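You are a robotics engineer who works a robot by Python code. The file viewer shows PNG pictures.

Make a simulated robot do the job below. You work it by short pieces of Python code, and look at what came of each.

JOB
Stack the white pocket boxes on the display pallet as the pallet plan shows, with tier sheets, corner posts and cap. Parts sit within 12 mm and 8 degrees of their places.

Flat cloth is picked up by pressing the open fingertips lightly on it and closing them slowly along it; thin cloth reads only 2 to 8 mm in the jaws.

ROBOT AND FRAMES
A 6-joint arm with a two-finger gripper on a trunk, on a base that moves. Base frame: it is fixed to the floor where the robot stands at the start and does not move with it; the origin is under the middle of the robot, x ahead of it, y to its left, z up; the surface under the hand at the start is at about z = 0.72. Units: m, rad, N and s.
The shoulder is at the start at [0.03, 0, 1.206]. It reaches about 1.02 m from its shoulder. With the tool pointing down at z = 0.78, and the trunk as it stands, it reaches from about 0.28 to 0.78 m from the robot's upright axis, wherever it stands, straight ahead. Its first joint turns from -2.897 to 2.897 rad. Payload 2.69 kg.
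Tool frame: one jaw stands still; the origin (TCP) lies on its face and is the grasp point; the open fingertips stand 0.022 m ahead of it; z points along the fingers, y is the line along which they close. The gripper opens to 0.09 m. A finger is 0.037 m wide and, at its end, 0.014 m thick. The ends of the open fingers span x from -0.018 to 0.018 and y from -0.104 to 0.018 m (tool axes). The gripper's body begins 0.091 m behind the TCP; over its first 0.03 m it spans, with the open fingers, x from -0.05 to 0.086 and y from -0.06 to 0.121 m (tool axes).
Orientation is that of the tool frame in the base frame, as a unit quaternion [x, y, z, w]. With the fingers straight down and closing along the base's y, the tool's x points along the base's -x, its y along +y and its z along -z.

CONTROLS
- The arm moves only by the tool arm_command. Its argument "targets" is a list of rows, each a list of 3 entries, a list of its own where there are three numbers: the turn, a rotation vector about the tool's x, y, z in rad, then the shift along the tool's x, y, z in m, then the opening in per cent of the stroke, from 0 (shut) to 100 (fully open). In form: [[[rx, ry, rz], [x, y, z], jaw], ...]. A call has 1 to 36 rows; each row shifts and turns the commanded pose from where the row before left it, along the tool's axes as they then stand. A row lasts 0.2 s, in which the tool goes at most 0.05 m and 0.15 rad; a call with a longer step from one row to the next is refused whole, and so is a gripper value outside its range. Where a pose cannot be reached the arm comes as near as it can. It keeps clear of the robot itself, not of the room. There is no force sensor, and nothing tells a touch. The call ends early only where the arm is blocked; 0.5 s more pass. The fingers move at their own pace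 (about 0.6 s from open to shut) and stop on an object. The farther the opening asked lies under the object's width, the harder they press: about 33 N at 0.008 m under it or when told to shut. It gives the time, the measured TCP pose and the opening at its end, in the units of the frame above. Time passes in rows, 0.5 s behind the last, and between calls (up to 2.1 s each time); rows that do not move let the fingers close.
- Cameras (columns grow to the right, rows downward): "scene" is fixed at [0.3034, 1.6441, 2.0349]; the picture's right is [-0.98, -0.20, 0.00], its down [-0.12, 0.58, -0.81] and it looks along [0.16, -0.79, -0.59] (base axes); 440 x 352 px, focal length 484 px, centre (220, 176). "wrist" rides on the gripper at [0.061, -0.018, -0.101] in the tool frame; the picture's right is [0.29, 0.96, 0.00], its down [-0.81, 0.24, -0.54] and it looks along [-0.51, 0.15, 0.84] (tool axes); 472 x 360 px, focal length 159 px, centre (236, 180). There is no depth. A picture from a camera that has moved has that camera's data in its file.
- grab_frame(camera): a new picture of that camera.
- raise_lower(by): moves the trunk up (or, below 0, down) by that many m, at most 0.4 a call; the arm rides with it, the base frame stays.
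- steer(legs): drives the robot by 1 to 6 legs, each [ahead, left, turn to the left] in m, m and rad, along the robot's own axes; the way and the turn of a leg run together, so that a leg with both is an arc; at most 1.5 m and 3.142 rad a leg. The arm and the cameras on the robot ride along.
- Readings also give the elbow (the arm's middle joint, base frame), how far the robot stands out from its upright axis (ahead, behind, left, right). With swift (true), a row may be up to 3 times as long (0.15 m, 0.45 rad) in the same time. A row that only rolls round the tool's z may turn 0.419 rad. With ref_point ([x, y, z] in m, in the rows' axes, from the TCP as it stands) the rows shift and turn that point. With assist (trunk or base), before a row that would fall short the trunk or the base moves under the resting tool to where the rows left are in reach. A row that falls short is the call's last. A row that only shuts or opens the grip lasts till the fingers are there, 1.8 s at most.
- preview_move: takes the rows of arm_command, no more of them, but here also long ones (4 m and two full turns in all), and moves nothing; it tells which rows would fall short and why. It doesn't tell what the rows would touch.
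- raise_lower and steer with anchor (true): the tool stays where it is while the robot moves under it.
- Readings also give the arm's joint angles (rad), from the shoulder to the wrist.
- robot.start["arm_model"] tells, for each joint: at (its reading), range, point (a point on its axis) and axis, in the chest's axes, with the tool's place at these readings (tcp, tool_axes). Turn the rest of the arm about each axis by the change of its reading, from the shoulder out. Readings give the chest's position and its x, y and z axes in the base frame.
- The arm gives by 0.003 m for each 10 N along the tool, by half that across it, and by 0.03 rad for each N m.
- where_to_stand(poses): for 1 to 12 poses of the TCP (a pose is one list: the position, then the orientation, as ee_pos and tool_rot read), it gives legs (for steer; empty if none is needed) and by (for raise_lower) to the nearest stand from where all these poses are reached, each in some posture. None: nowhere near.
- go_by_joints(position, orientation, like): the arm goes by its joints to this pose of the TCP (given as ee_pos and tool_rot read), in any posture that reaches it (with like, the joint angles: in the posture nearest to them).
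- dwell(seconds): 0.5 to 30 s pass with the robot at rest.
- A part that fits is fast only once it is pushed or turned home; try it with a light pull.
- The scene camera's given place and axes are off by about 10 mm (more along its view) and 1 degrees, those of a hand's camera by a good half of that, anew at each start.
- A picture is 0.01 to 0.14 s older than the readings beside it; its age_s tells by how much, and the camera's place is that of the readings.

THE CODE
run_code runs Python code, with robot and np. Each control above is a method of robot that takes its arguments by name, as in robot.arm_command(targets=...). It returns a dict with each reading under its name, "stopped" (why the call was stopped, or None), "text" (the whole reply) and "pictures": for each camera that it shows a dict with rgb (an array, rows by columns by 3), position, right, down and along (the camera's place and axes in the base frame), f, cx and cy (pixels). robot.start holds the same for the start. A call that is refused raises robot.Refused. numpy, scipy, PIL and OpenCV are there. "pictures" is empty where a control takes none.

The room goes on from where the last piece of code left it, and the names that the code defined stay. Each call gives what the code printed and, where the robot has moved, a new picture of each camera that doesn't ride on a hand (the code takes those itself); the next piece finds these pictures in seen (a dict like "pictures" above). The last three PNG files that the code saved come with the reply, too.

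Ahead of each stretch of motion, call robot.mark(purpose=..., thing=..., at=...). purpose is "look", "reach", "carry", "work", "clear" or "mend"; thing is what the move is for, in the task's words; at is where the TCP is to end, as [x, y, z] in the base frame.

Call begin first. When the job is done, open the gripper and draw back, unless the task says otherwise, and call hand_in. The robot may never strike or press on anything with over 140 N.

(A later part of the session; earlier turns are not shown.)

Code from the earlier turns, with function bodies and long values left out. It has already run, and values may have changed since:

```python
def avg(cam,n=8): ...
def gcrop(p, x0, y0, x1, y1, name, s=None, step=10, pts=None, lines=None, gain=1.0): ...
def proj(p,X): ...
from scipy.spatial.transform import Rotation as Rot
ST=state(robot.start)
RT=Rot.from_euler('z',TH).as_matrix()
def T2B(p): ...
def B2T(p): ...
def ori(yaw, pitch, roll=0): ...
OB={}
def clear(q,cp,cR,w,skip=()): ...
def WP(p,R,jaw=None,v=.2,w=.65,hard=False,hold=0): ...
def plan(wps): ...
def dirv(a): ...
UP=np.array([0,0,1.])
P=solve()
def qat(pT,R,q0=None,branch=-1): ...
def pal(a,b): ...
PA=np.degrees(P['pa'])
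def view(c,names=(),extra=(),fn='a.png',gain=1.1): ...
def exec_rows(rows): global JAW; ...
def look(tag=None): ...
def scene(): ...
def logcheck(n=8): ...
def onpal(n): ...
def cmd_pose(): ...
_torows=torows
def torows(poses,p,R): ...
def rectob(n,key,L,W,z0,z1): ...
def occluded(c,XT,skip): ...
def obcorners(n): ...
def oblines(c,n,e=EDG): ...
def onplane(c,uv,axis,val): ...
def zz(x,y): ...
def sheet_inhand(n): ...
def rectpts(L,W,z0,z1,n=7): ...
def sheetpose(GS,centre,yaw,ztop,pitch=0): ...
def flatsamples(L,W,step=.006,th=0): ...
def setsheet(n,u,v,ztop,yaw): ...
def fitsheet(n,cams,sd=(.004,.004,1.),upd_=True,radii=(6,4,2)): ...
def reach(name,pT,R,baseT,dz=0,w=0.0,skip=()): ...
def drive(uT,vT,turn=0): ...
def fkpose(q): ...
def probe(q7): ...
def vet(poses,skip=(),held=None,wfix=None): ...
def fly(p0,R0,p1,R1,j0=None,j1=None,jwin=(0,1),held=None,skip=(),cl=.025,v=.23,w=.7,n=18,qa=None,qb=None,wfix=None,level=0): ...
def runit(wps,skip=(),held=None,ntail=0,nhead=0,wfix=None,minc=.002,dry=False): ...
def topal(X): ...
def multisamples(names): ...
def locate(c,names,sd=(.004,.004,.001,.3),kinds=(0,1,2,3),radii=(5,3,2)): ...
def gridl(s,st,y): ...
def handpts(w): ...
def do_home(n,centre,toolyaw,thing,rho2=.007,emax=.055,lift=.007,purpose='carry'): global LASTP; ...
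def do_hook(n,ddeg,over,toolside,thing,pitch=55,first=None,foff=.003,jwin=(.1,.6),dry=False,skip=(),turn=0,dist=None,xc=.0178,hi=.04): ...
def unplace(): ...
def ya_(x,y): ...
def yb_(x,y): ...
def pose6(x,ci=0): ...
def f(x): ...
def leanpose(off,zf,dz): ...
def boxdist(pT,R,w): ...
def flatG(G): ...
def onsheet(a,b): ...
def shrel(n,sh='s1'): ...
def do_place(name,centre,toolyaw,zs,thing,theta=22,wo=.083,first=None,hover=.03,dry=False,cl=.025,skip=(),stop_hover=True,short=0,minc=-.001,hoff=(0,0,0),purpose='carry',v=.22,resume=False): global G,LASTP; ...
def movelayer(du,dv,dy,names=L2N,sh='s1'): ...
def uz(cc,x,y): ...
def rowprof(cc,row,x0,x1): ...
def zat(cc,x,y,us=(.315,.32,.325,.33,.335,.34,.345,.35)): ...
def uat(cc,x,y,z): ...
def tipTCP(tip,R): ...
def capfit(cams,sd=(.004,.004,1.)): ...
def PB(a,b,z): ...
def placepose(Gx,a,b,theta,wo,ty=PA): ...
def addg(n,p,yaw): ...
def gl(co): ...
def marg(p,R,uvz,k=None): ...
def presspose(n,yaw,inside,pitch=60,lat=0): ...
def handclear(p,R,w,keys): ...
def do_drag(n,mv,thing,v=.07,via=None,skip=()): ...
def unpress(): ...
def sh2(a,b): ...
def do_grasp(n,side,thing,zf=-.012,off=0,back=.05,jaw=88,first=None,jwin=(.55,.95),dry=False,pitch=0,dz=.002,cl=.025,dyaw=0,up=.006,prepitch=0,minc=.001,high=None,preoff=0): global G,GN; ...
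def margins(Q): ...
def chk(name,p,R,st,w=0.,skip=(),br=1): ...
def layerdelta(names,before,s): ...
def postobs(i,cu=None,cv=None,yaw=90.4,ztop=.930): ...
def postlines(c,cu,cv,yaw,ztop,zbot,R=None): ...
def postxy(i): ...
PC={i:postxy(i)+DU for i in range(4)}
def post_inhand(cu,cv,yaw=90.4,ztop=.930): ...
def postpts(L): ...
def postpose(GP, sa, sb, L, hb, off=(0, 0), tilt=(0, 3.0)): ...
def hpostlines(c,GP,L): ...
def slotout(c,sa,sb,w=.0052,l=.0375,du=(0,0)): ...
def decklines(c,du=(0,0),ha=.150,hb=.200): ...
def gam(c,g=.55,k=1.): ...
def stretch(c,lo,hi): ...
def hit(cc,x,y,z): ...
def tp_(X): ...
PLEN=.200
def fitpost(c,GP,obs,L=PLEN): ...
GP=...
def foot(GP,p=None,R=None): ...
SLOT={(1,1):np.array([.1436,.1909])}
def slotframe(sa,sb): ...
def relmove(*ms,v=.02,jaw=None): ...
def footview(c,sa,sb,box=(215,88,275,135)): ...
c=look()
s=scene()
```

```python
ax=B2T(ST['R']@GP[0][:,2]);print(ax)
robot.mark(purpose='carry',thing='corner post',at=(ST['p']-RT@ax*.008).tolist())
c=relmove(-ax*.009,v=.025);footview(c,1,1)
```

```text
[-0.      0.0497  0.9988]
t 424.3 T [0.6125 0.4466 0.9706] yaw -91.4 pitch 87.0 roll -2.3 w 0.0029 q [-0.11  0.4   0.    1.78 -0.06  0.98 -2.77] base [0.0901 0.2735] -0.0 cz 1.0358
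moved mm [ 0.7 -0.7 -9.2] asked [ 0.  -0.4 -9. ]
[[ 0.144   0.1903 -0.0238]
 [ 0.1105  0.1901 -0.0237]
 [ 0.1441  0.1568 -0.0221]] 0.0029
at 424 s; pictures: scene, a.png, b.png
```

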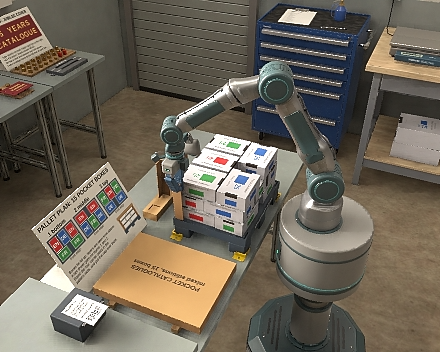

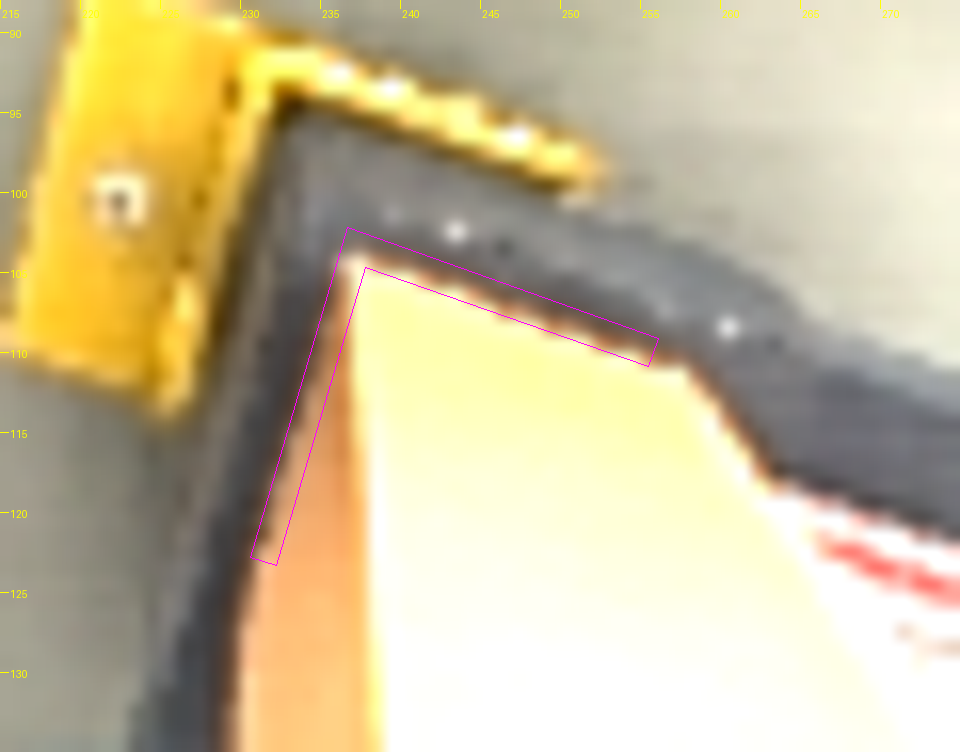

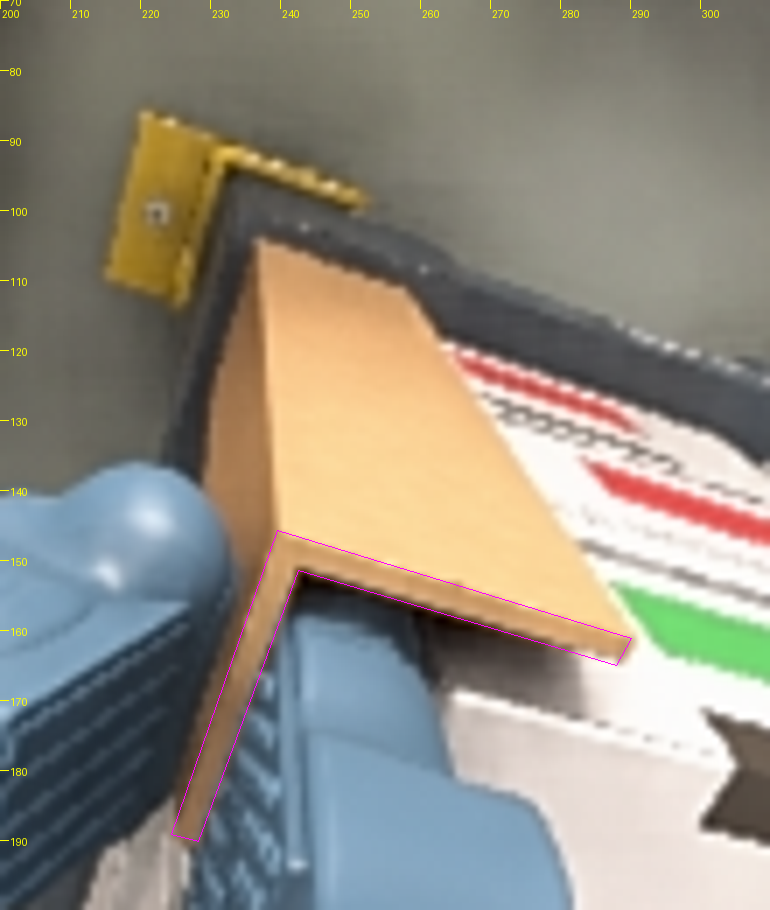

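```python
h=B2T(ST['p']);R=ST['R']
robot.mark(purpose='clear',thing='corner post',at=T2B(h+[0,.003,.06]).tolist())
rows=[[[0,0,0],[0,0,0],17.]]+_torows(plan([WP(h+ax*.036,R,17,v=.08),WP(h+[0,.003,.06],R,17,v=.12,hard=True)]),ST['p'],ST['R'])
for r in rows: r[2]=17.
exec_rows(rows);c=look()
o,yaw=slotframe(1,1)
gcrop(c,180,60,320,200,'a.png',8,step=10,lines=postlines(c,o[0],o[1],yaw,.9806,.8056))
s=scene();gcrop(s,150,150,230,240,'s.png',lines=postlines(s,o[0],o[1],yaw,.9806,.8056))
```

```text
t 426.2 T [0.6106 0.4486 1.0311] yaw -91.4 pitch 87.0 roll -2.3 w 0.0148 q [-0.12  0.34  0.    1.71 -0.06  1.12 -2.77] base [0.0901 0.2735] -0.0 cz 1.0358
at 426 s; pictures: scene, a.png, s.png
```

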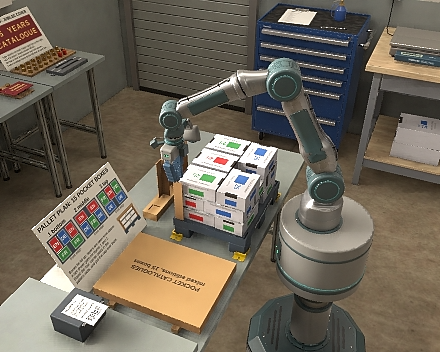

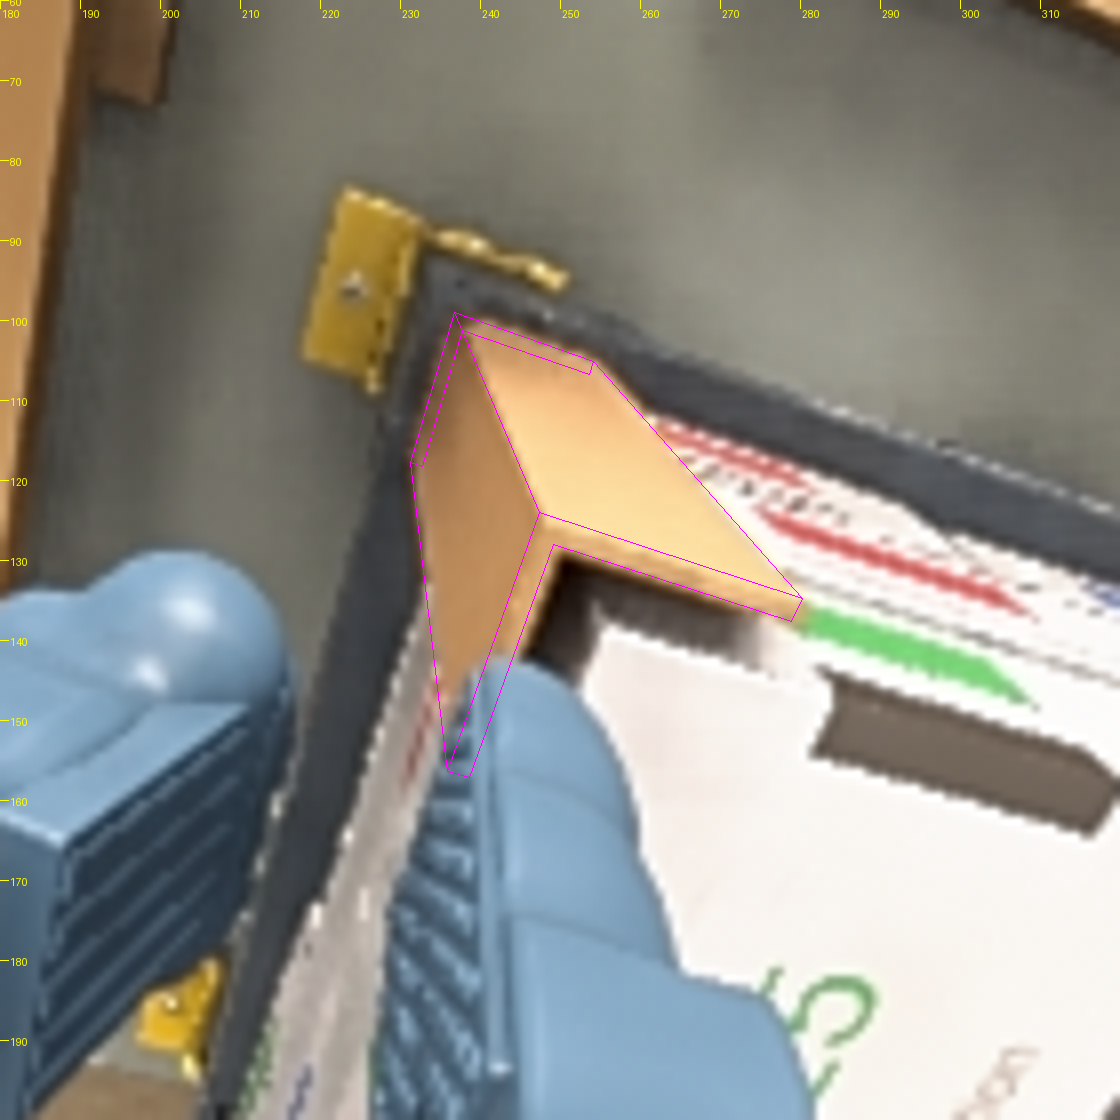

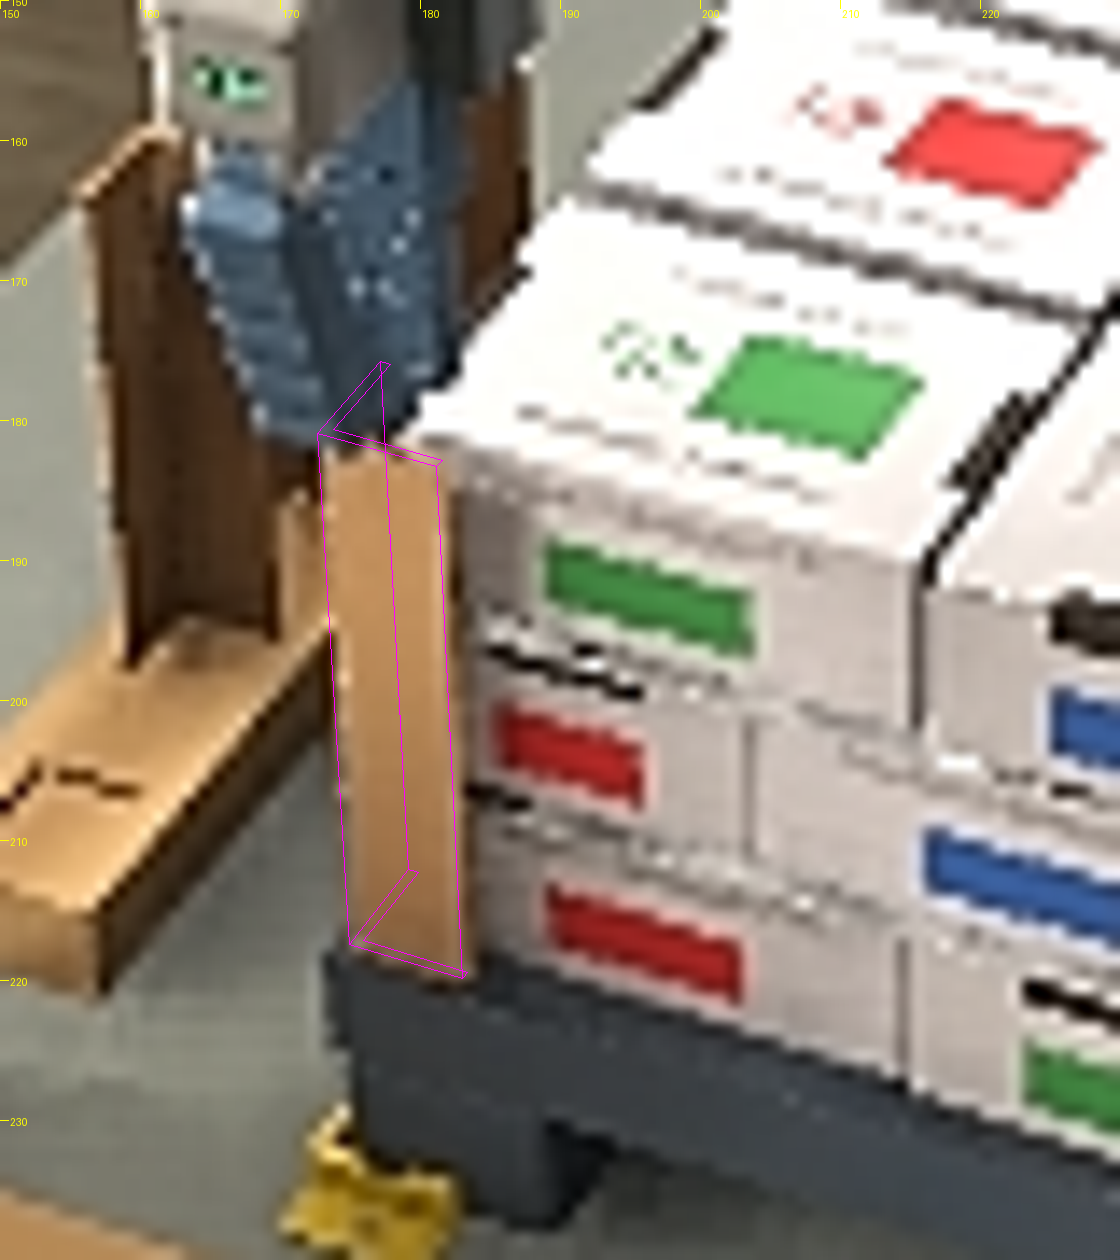

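```python
def seatobs(name,sa,sb):
    o,yaw=slotframe(sa,sb);postobs(9,o[0],o[1],yaw,.9806);OB[name+'V']=OB.pop('p9V');OB[name+'U']=OB.pop('p9U')
seatobs('Pbl',1,1)
def graspU(i,ins=.003,z=.920):
    cu,cv=PC[i];return np.array([cu,cv,z])+dirv(180.4)*.0245+dirv(90.4)*ins
def graspV(i,ins=.003,z=.920):
    cu,cv=PC[i];return np.array([cu,cv,z])+dirv(90.4)*.0245+dirv(180.4)*ins
RU=ori(90.4,90);RV=ori(180.4,90)
g=graspU(0,.008,.975);print(g,np.round(qat(g,RU),2),np.round(ST['q'],2))
wps=fly(B2T(ST['p']),ST['R'],g,RU,17,17)
runit(wps,dry=True)
for w in wps[::2]: print(np.round(B2T(w['p']),3))
```

```text
[0.7676 0.1096 0.975 ] [ 0.49  0.75  0.    1.18  0.    1.21 -0.26] [-0.12  0.34  0.    1.71 -0.06  1.12 -2.77]
fly viol 0.000; rows 24 dq 0.11 margin 0.28 near [(0.022, 'p0U', 'mov', 22), (0.022, 'p0V', 'mov', 22), (0.025, 'PblU', 'mov', 2), (0.025, 'PblV', 'mov', 2)] 
every row is in reach NOT RUN
[0.624 0.434 1.032]
[0.648 0.401 1.035]
[0.672 0.368 1.036]
[0.693 0.333 1.034]
[0.712 0.295 1.029]
[0.728 0.256 1.021]
[0.742 0.215 1.01 ]
[0.754 0.174 0.997]
[0.764 0.131 0.983]
at 426 s; pictures: scene
```

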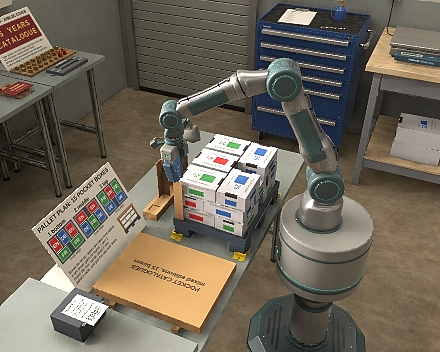

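```python
robot.mark(purpose='reach',thing='corner post',at=T2B(graspU(0,.008)).tolist())
g=graspU(0,.008,.965)
wps=fly(B2T(ST['p']),ST['R'],graspU(0,.008,.985),RU,17,17,cl=.03)+[WP(g,RU,17,v=.1,hard=True)]
runit(wps)
c=look();gcrop(c,170,70,330,220,'a.png',7,step=10,lines=postlines(c,*PC[0],90.4,.930,.755))
view(c,extra=postlines(c,*PC[1],90.4,.930,.755)+slotout(c,1,-1),fn='b.png')
```

```text
fly viol 0.000; rows 25 dq 0.11 margin 0.28 near [(0.014, 'p0U', 'fix', 24), (0.014, 'p0V', 'fix', 24), (0.029, 'PblU', 'mov', 2), (0.029, 'PblV', 'mov', 2)] 
t 432.5 T [0.7696 0.1104 0.9642] yaw 70.4 pitch 89.7 roll -19.8 w 0.0148 q [ 0.49  0.75  0.    1.2   0.    1.19 -0.26] base [0.0901 0.2735] -0.0 cz 1.0364
err mm [ 2.   0.8 -0.8]
at 432 s; pictures: scene, a.png, b.png
```

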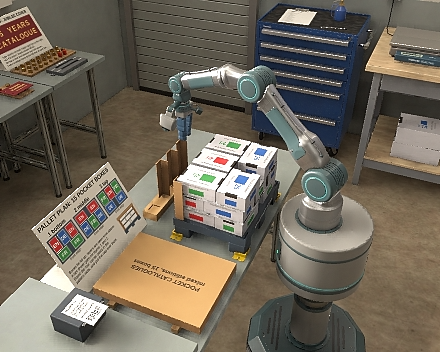

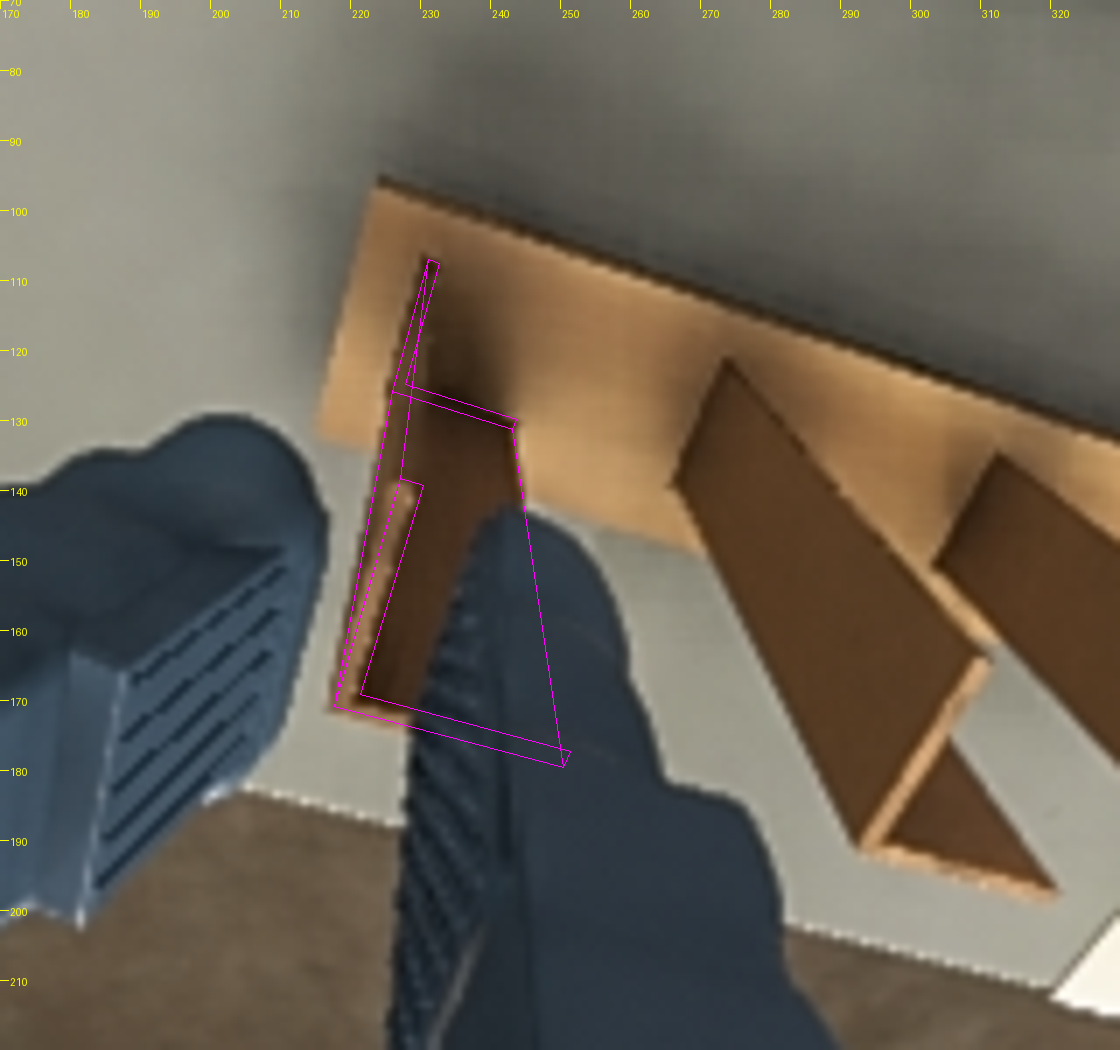

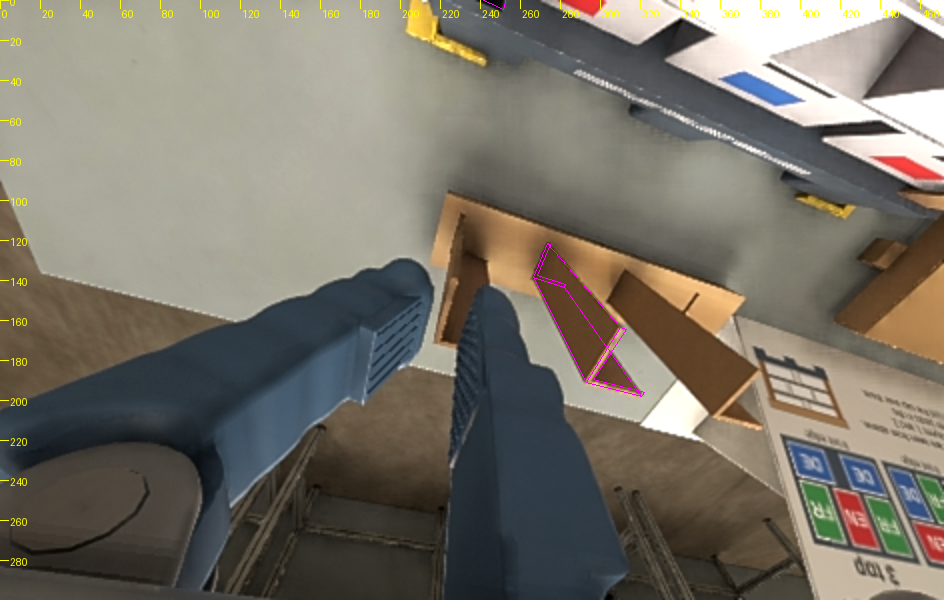

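```python
PC[0]=np.array([.7921,.1010])
g=graspU(0,.0065)+[-.001,0,0]
exec_rows(_torows(plan([WP(g,RU,14,v=.07,hard=True)]),ST['p'],ST['R']))
print(np.round(B2T(ST['p'])-graspU(0),4))
c=look();gcrop(c,190,80,300,220,'a.png',8,step=10,lines=postlines(c,*PC[0],90.4,.930,.755))
```

```text
t 433.9 T [0.7657 0.1071 0.9194] yaw -172.8 pitch 89.8 roll 96.5 w 0.0127 q [ 0.5   0.78  0.    1.26 -0.    1.1  -0.27] base [0.0901 0.2735] -0.0 cz 1.0364
[-0.0019  0.0033 -0.0006]
at 434 s; pictures: scene, a.png
```

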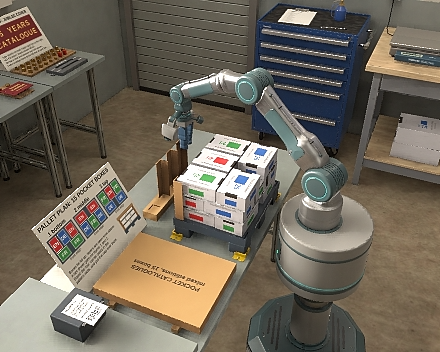

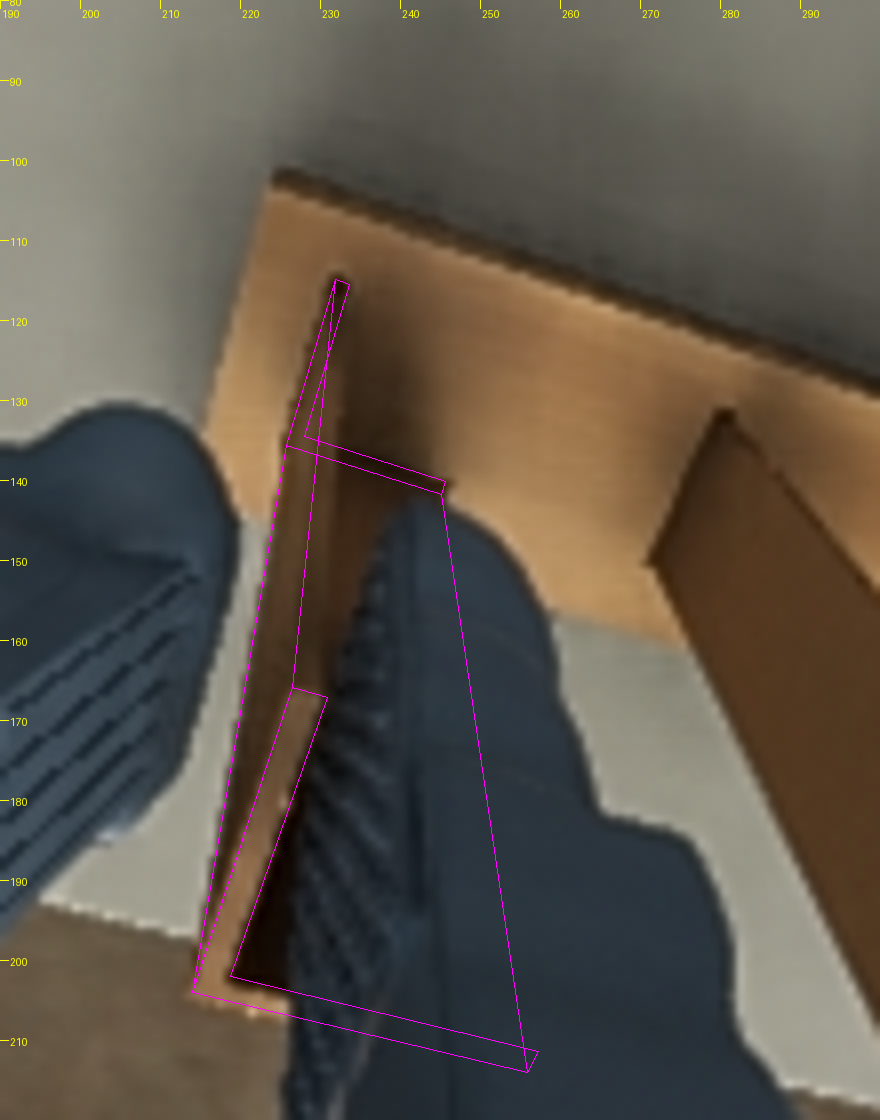

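```python
h=B2T(ST['p']);d=ST['R'].T@(RT@np.array([.0012,-.0035,0]))
exec_rows([[[0,0,0],d.tolist(),10.],[[0,0,0],[0,0,0],0.]])
print(np.round(B2T(ST['p'])-graspU(0),4))
c=look();GP=post_inhand(*PC[0]);print(GP)
gcrop(c,190,80,300,220,'a.png',8,step=10,lines=postlines(c,*PC[0],90.4,.930,.755))
```

```text
t 434.6 T [0.7678 0.1038 0.9191] yaw 97.3 pitch 89.9 roll 6.5 w 0.0031 q [ 0.5   0.79  0.    1.25  0.    1.1  -0.28] base [0.0901 0.2735] -0.0 cz 1.0364
[ 0.0002 -0.     -0.0009]
(array([[-0.0068,  1.    ,  0.0012],
       [ 1.    ,  0.0068,  0.002 ],
       [ 0.002 ,  0.0012, -1.    ]]), array([-0.0251, -0.0029, -0.0107]))
at 435 s; pictures: scene, a.png
```

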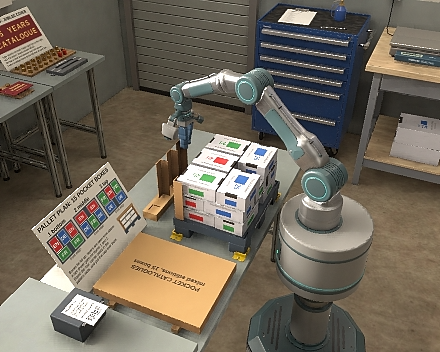

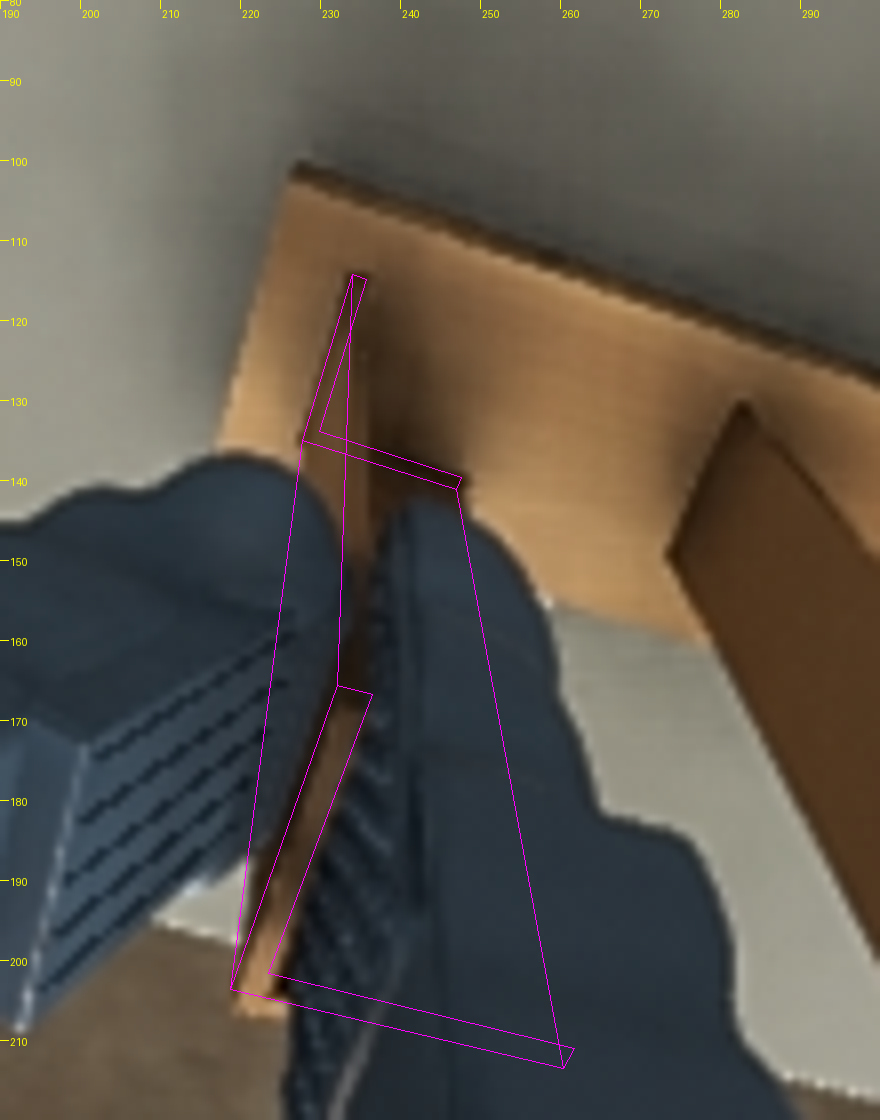

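```python
for k in('p0U','p0V'): OB.pop(k)
def heldpts(GP): return postpts(PLEN)@GP[0].T+GP[1]
h=B2T(ST['p']);R=ST['R']
p1,R1=postpose(GP,1,-1,PLEN,.010,off=(.028,.02),tilt=(0,2.6));pe,Re=postpose(GP,1,-1,PLEN,-.024,tilt=(0,2.6));print(p1,pe)
print(handclear(pe,Re,.003,['L3br']),clear(qat(pe,Re),ST['cp'],ST['cR'],.003,())[:3])
robot.mark(purpose='carry',thing='corner post',at=T2B(pe).tolist())
wps=[WP(h+UP*.04,R,0,v=.07),WP(h+UP*.065,R,0,v=.12),WP(p1+[.05,-.0,.002],R1,0,v=.15),WP(p1,R1,0,v=.1,hard=True)]
poses=plan(wps);vet(poses[4:],held=heldpts(GP),wfix=.003)
for p_,R_,j in poses: print(np.round(B2T(p_),4))
```

```text
[0.641  0.0289 1.0049] [0.6128 0.0487 0.9709]
[0.024] [(0.005, 'L3br', 'fix'), (0.028, 's2', 'fix'), (0.029, 'L2br', 'fix')]
rows 8 dq 0.12 margin 0.78 near [(0.014, 'pallet', 'HELD', 7), (0.025, 'L1br', 'HELD', 7), (0.026, 'L2br', 'HELD', 7), (0.027, 'L3br', 'fix', 6)] 
[0.767  0.1036 0.9257]
[0.767  0.1036 0.9385]
[0.767  0.1036 0.9513]
[0.767  0.1036 0.968 ]
[0.76   0.0968 0.9834]
[0.7436 0.0806 0.9913]
[0.7245 0.0618 0.9969]
[0.7054 0.0431 1.0026]
[0.6867 0.0313 1.0059]
[0.6683 0.0289 1.006 ]
[0.6501 0.0289 1.0053]
[0.641  0.0289 1.0049]
at 435 s; pictures: none, as the robot has not moved
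```

```python
exec_rows(_torows(poses,ST['p'],ST['R']))
c=look();print(np.round(foot(GP),4))
gcrop(stretch(c,10,150),210,90,280,150,'a.png',16,step=5,lines=hpostlines(c,GP,PLEN)[6:12]+slotout(c,1,-1))
gcrop(stretch(c,10,150),210,90,280,150,'c.png',16,step=5)
gcrop(c,190,70,310,220,'b.png',7,step=10,lines=hpostlines(c,GP,PLEN)[:6])
```

```text
t 437.4 T [0.6398 0.0293 1.005 ] yaw 94.6 pitch 87.6 roll 3.7 w 0.0028 q [ 0.7   0.49  0.    1.54  0.04  1.13 -0.49] base [0.0901 0.2735] -0.0 cz 1.0353
[[ 0.1687 -0.212   0.0101]
 [ 0.1687 -0.1785  0.0115]
 [ 0.1352 -0.212   0.0102]]
at 437 s; pictures: scene, a.png, c.png, b.png
```

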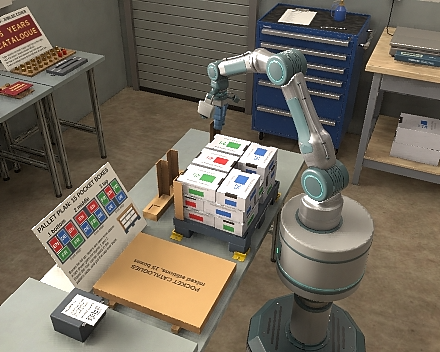

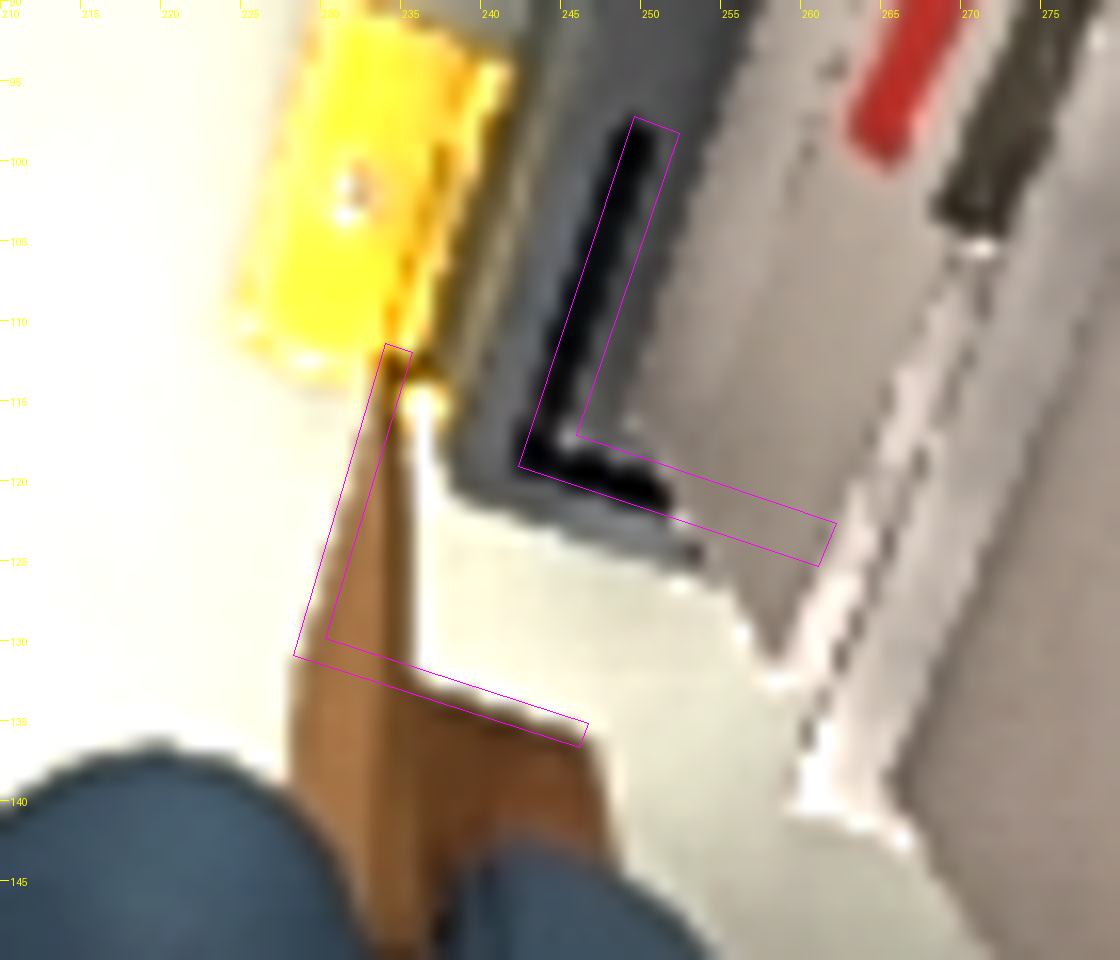

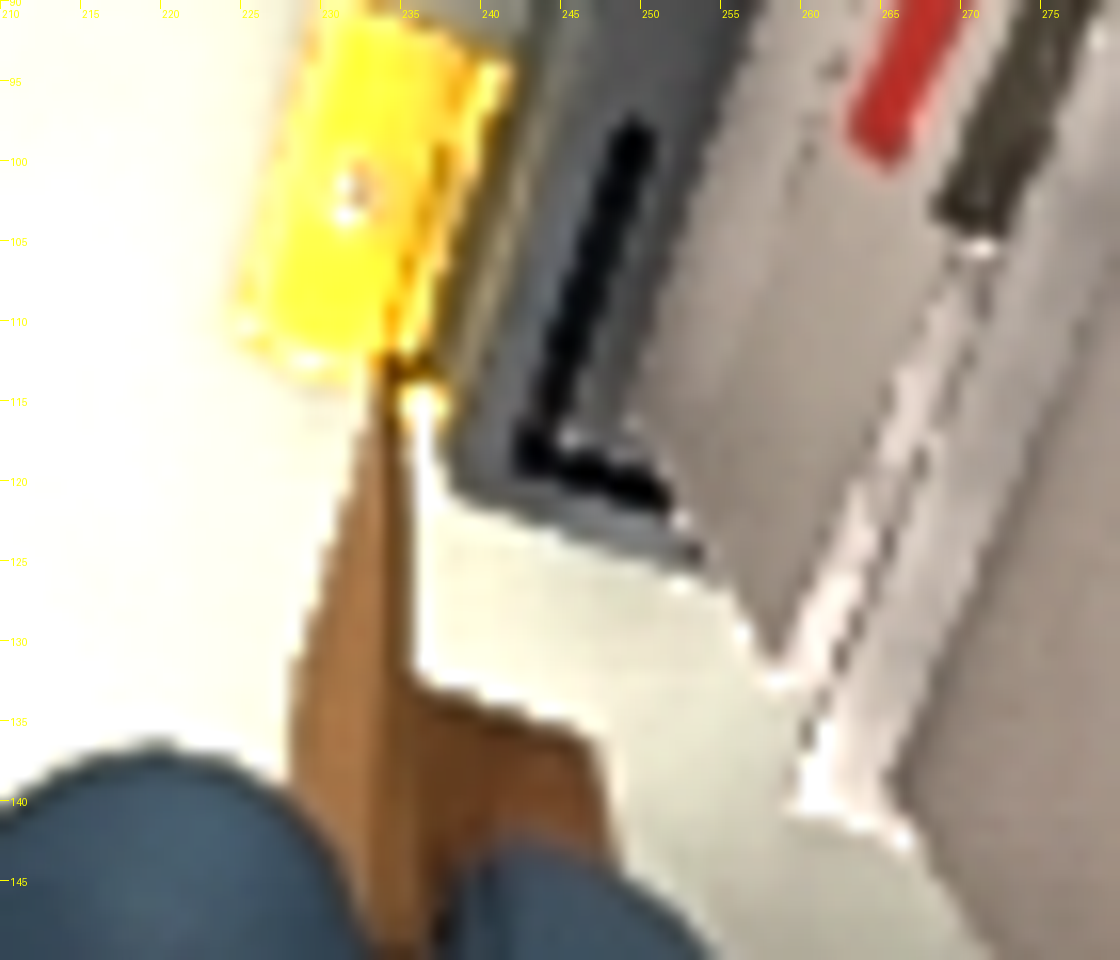

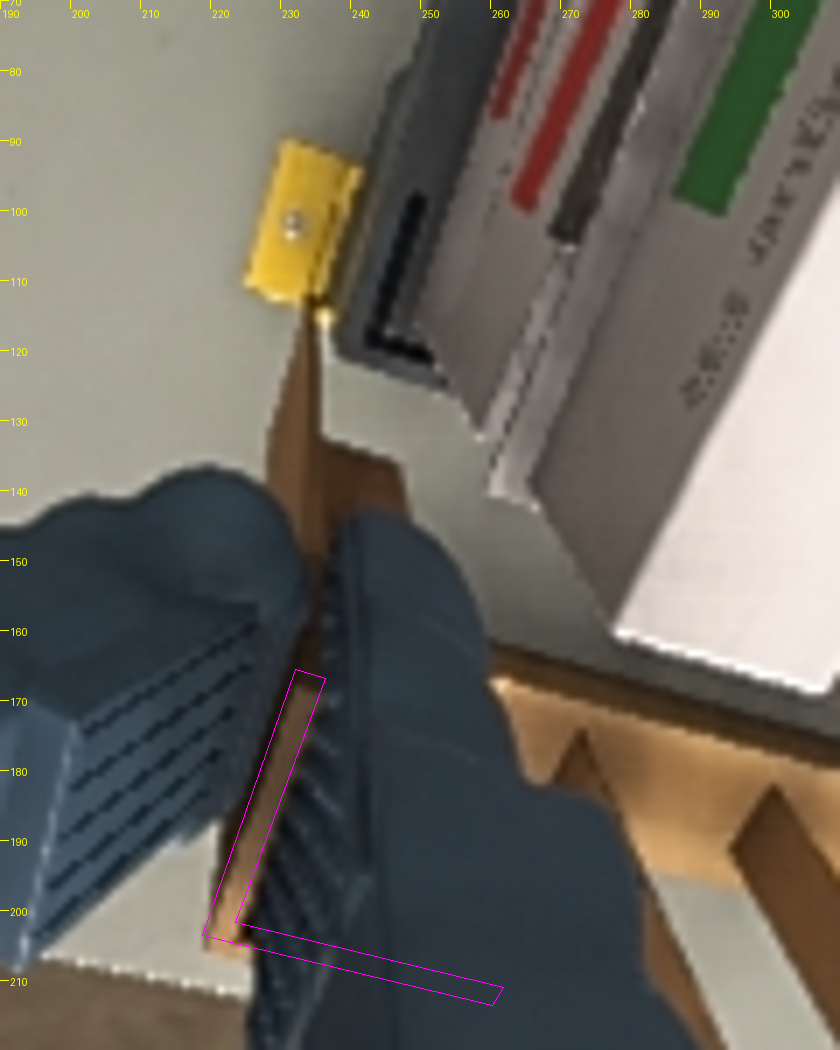

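```python
from scipy.ndimage import map_coordinates
def prof(c,A,B,r=3.,ch=None):
    A,B=np.array(A,float),np.array(B,float);t=(B-A)/np.linalg.norm(B-A);n=np.array([t[1],-t[0]]);o=np.arange(-r,r+.01,.1)
    X=A+(B-A)*np.linspace(0,1,30)[:,None,None]+n*o[None,:,None];im=c['rgb'].astype(float)
    return o,np.stack([map_coordinates(im[...,k],[X[...,1]-.5,X[...,0]-.5],order=3).mean(0) for k in range(3)],1),n
def edgeat(c,A,B,r=2.):
    o,p,n=prof(c,A,B,r);g=np.linalg.norm(np.gradient(p,axis=0),axis=1);k=g.argmax();m=g>.6*g[k];lo=k
    while lo>0 and m[lo-1]: lo-=1
    hi=k
    while hi<len(o)-1 and m[hi+1]: hi+=1
    return float((o[lo:hi+1]*g[lo:hi+1]).sum()/g[lo:hi+1].sum()),n
def darkat(c,A,B,r=3.):
    o,p,n=prof(c,A,B,r);g=p.mean(1);k=g.argmin();l=k;h_=k;tl=(g[k]+g[:k].max())/2;th=(g[k]+g[k:].max())/2
    while g[l]<tl: l-=1
    while g[h_]<th: h_+=1
    return (o[l]+o[h_])/2,o[h_]-o[l],n
def slotmeas(c,sa,sb,rs=(.006,.03),rb=(.005,.014),put=True):
    # rs: span along the side leg (along a), rb: span along the cross leg (along b)
    c0=SLOT.get((sa,sb),np.array([sa*.1421,sb*.1915])).copy();X=lambda a,b:proj(c,T2B(np.r_[pal(a,b),P['zp']])[None])[0]
    d,w,n=darkat(c,X(c0[0]-sa*rs[0],c0[1]),X(c0[0]-sa*rs[1],c0[1]));k=(X(c0[0],c0[1]+.001)-X(*c0))@n;db=d/k;print('side leg: db %.2f mm width %.1f'%(db,w/abs(k)))
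    d,w,n=darkat(c,X(c0[0],c0[1]-sb*rb[0]),X(c0[0],c0[1]-sb*rb[1]));k=(X(c0[0]+.001,c0[1])-X(*c0))@n;da=d/k;print('cross leg: da %.2f mm width %.1f'%(da,w/abs(k)))
    if put: SLOT[(sa,sb)]=c0+np.array([da,db])/1000;print(SLOT[(sa,sb)])
def footmeas(c,GP,edges):
    # edges: (local xy start, local xy end, local direction index); shifts the foot by tilting the post about the grip
    X=lambda a:proj(c,((np.array([a[0],a[1],-PLEN])@GP[0].T+GP[1])@c['tR'].T+c['tp'])[None])[0];sh=np.zeros(3)
    for A,B,k in edges:
        d,n=edgeat(c,X(A),X(B));e=np.zeros(2);e[k]=.001;s_=(X(np.array(A)+e)-X(A))@n;sh[k]=d/s_/1000;print('foot edge',k,'px %.2f mm %.2f'%(d,d/s_))
    sv=GP[0]@sh;zt=GP[0]@np.array([0,0,-1.]);dR=Rot.from_rotvec(np.cross(zt,sv)/(PLEN-.02)).as_matrix();piv=np.array([0,0,.008])
    return dR@GP[0],dR@(GP[1]-piv)+piv
c['rgb']=avg('wrist',4)['rgb'] if 'avg' in globals() else c['rgb']
slotmeas(c,1,-1)
GP2=footmeas(c,GP,[((0,.003),(0,.026),0),((.016,.003),(.032,.003),1)])
gcrop(stretch(c,10,200),220,90,265,145,'a.png',20,step=5,lines=hpostlines(c,GP2,PLEN)[6:12]+slotout(c,1,-1,w=.0045,l=.0365))
```

```text
side leg: db -1.75 mm width 5.0
cross leg: da 0.95 mm width 4.0
[ 0.1431 -0.1933]
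foot edge 0 px -0.30 mm 0.54
foot edge 1 px -0.65 mm -1.20
at 437 s; pictures: a.png
```

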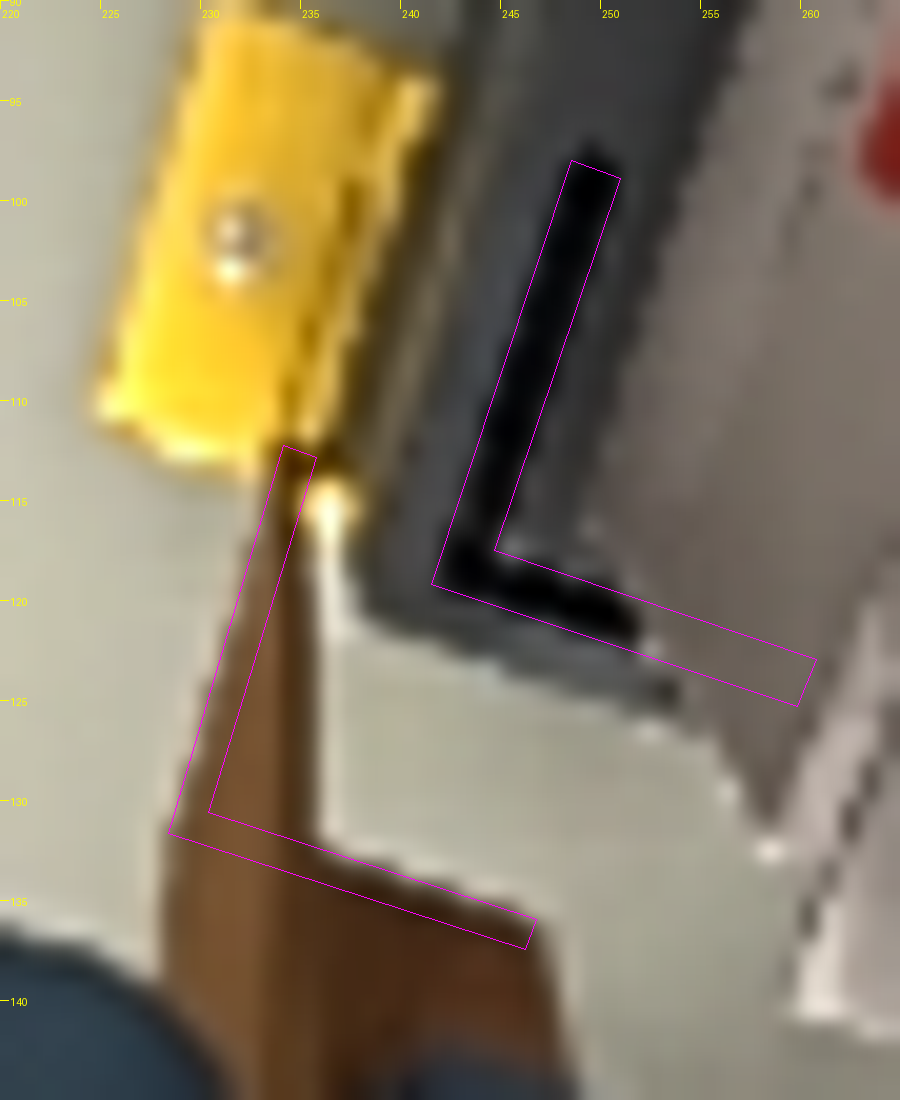

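```python
def shiftfoot(GP,sh):
    sv=GP[0]@np.r_[sh,0];zt=GP[0]@np.array([0,0,-1.]);dR=Rot.from_rotvec(np.cross(zt,sv)/(PLEN-.02)).as_matrix();piv=np.array([0,0,.008])
    return dR@GP[0],dR@(GP[1]-piv)+piv
GP=shiftfoot(GP,[.0004,-.0009]);SLOT[(1,-1)]=np.array([.1428,-.1931])
def overslot(sa,sb,hb=.002,tilt=(0,2.6),via=(.004,.002),v=.05):
    p2,R2=postpose(GP,sa,sb,PLEN,hb,tilt=tilt);pv,Rv=postpose(GP,sa,sb,PLEN,hb+.004,off=via,tilt=tilt)
    poses=plan([WP(pv,Rv,0,v=v*1.5),WP(p2,R2,0,v=v*.5,hard=True)]);vet(poses,skip=('pallet',),held=heldpts(GP),wfix=.003)
    exec_rows(_torows(poses,*cmd_pose()));return footchk(sa,sb)
def footchk(sa,sb,box=(215,100,260,145)):
    c=look();c['rgb']=avg('wrist',3)['rgb'];f=foot(GP);print('foot',np.round(f,4).tolist(),'off slot mm',np.round((f[0,:2]-SLOT[(sa,sb)])*1000,1),'w',ST['w'])
    gcrop(stretch(c,10,150),*box,'a.png',20,step=5,lines=hpostlines(c,GP,PLEN)[6:12]);gcrop(stretch(c,10,150),*box,'c.png',20,step=5);gcrop(c,190,70,310,220,'b.png',6,step=10,lines=hpostlines(c,GP,PLEN)[:6]);return c
print(np.round(B2T(cmd_pose()[0]),4),np.round(B2T(ST['p']),4))
c=overslot(1,-1)
```

```text
[0.6406 0.0294 1.0056] [0.64  0.029 1.005]
rows 5 dq 0.04 margin 0.88 near [(0.004, 's1', 'HELD', 4), (0.005, 'L3br', 'HELD', 4), (0.005, 's2', 'HELD', 3), (0.007, 'L1br', 'HELD', 3)] 
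t 438.7 T [0.614  0.0473 0.9954] yaw 94.6 pitch 87.6 roll 3.7 w 0.0028 q [ 0.69  0.43  0.    1.67  0.04  1.07 -0.49] base [0.0901 0.2735] -0.0 cz 1.0353
foot [[0.1433, -0.1934, 0.0007], [0.1433, -0.1599, 0.0022], [0.1098, -0.1934, 0.0006]] off slot mm [ 0.5 -0.3] w 0.0028
at 439 s; pictures: scene, a.png, c.png, b.png
```

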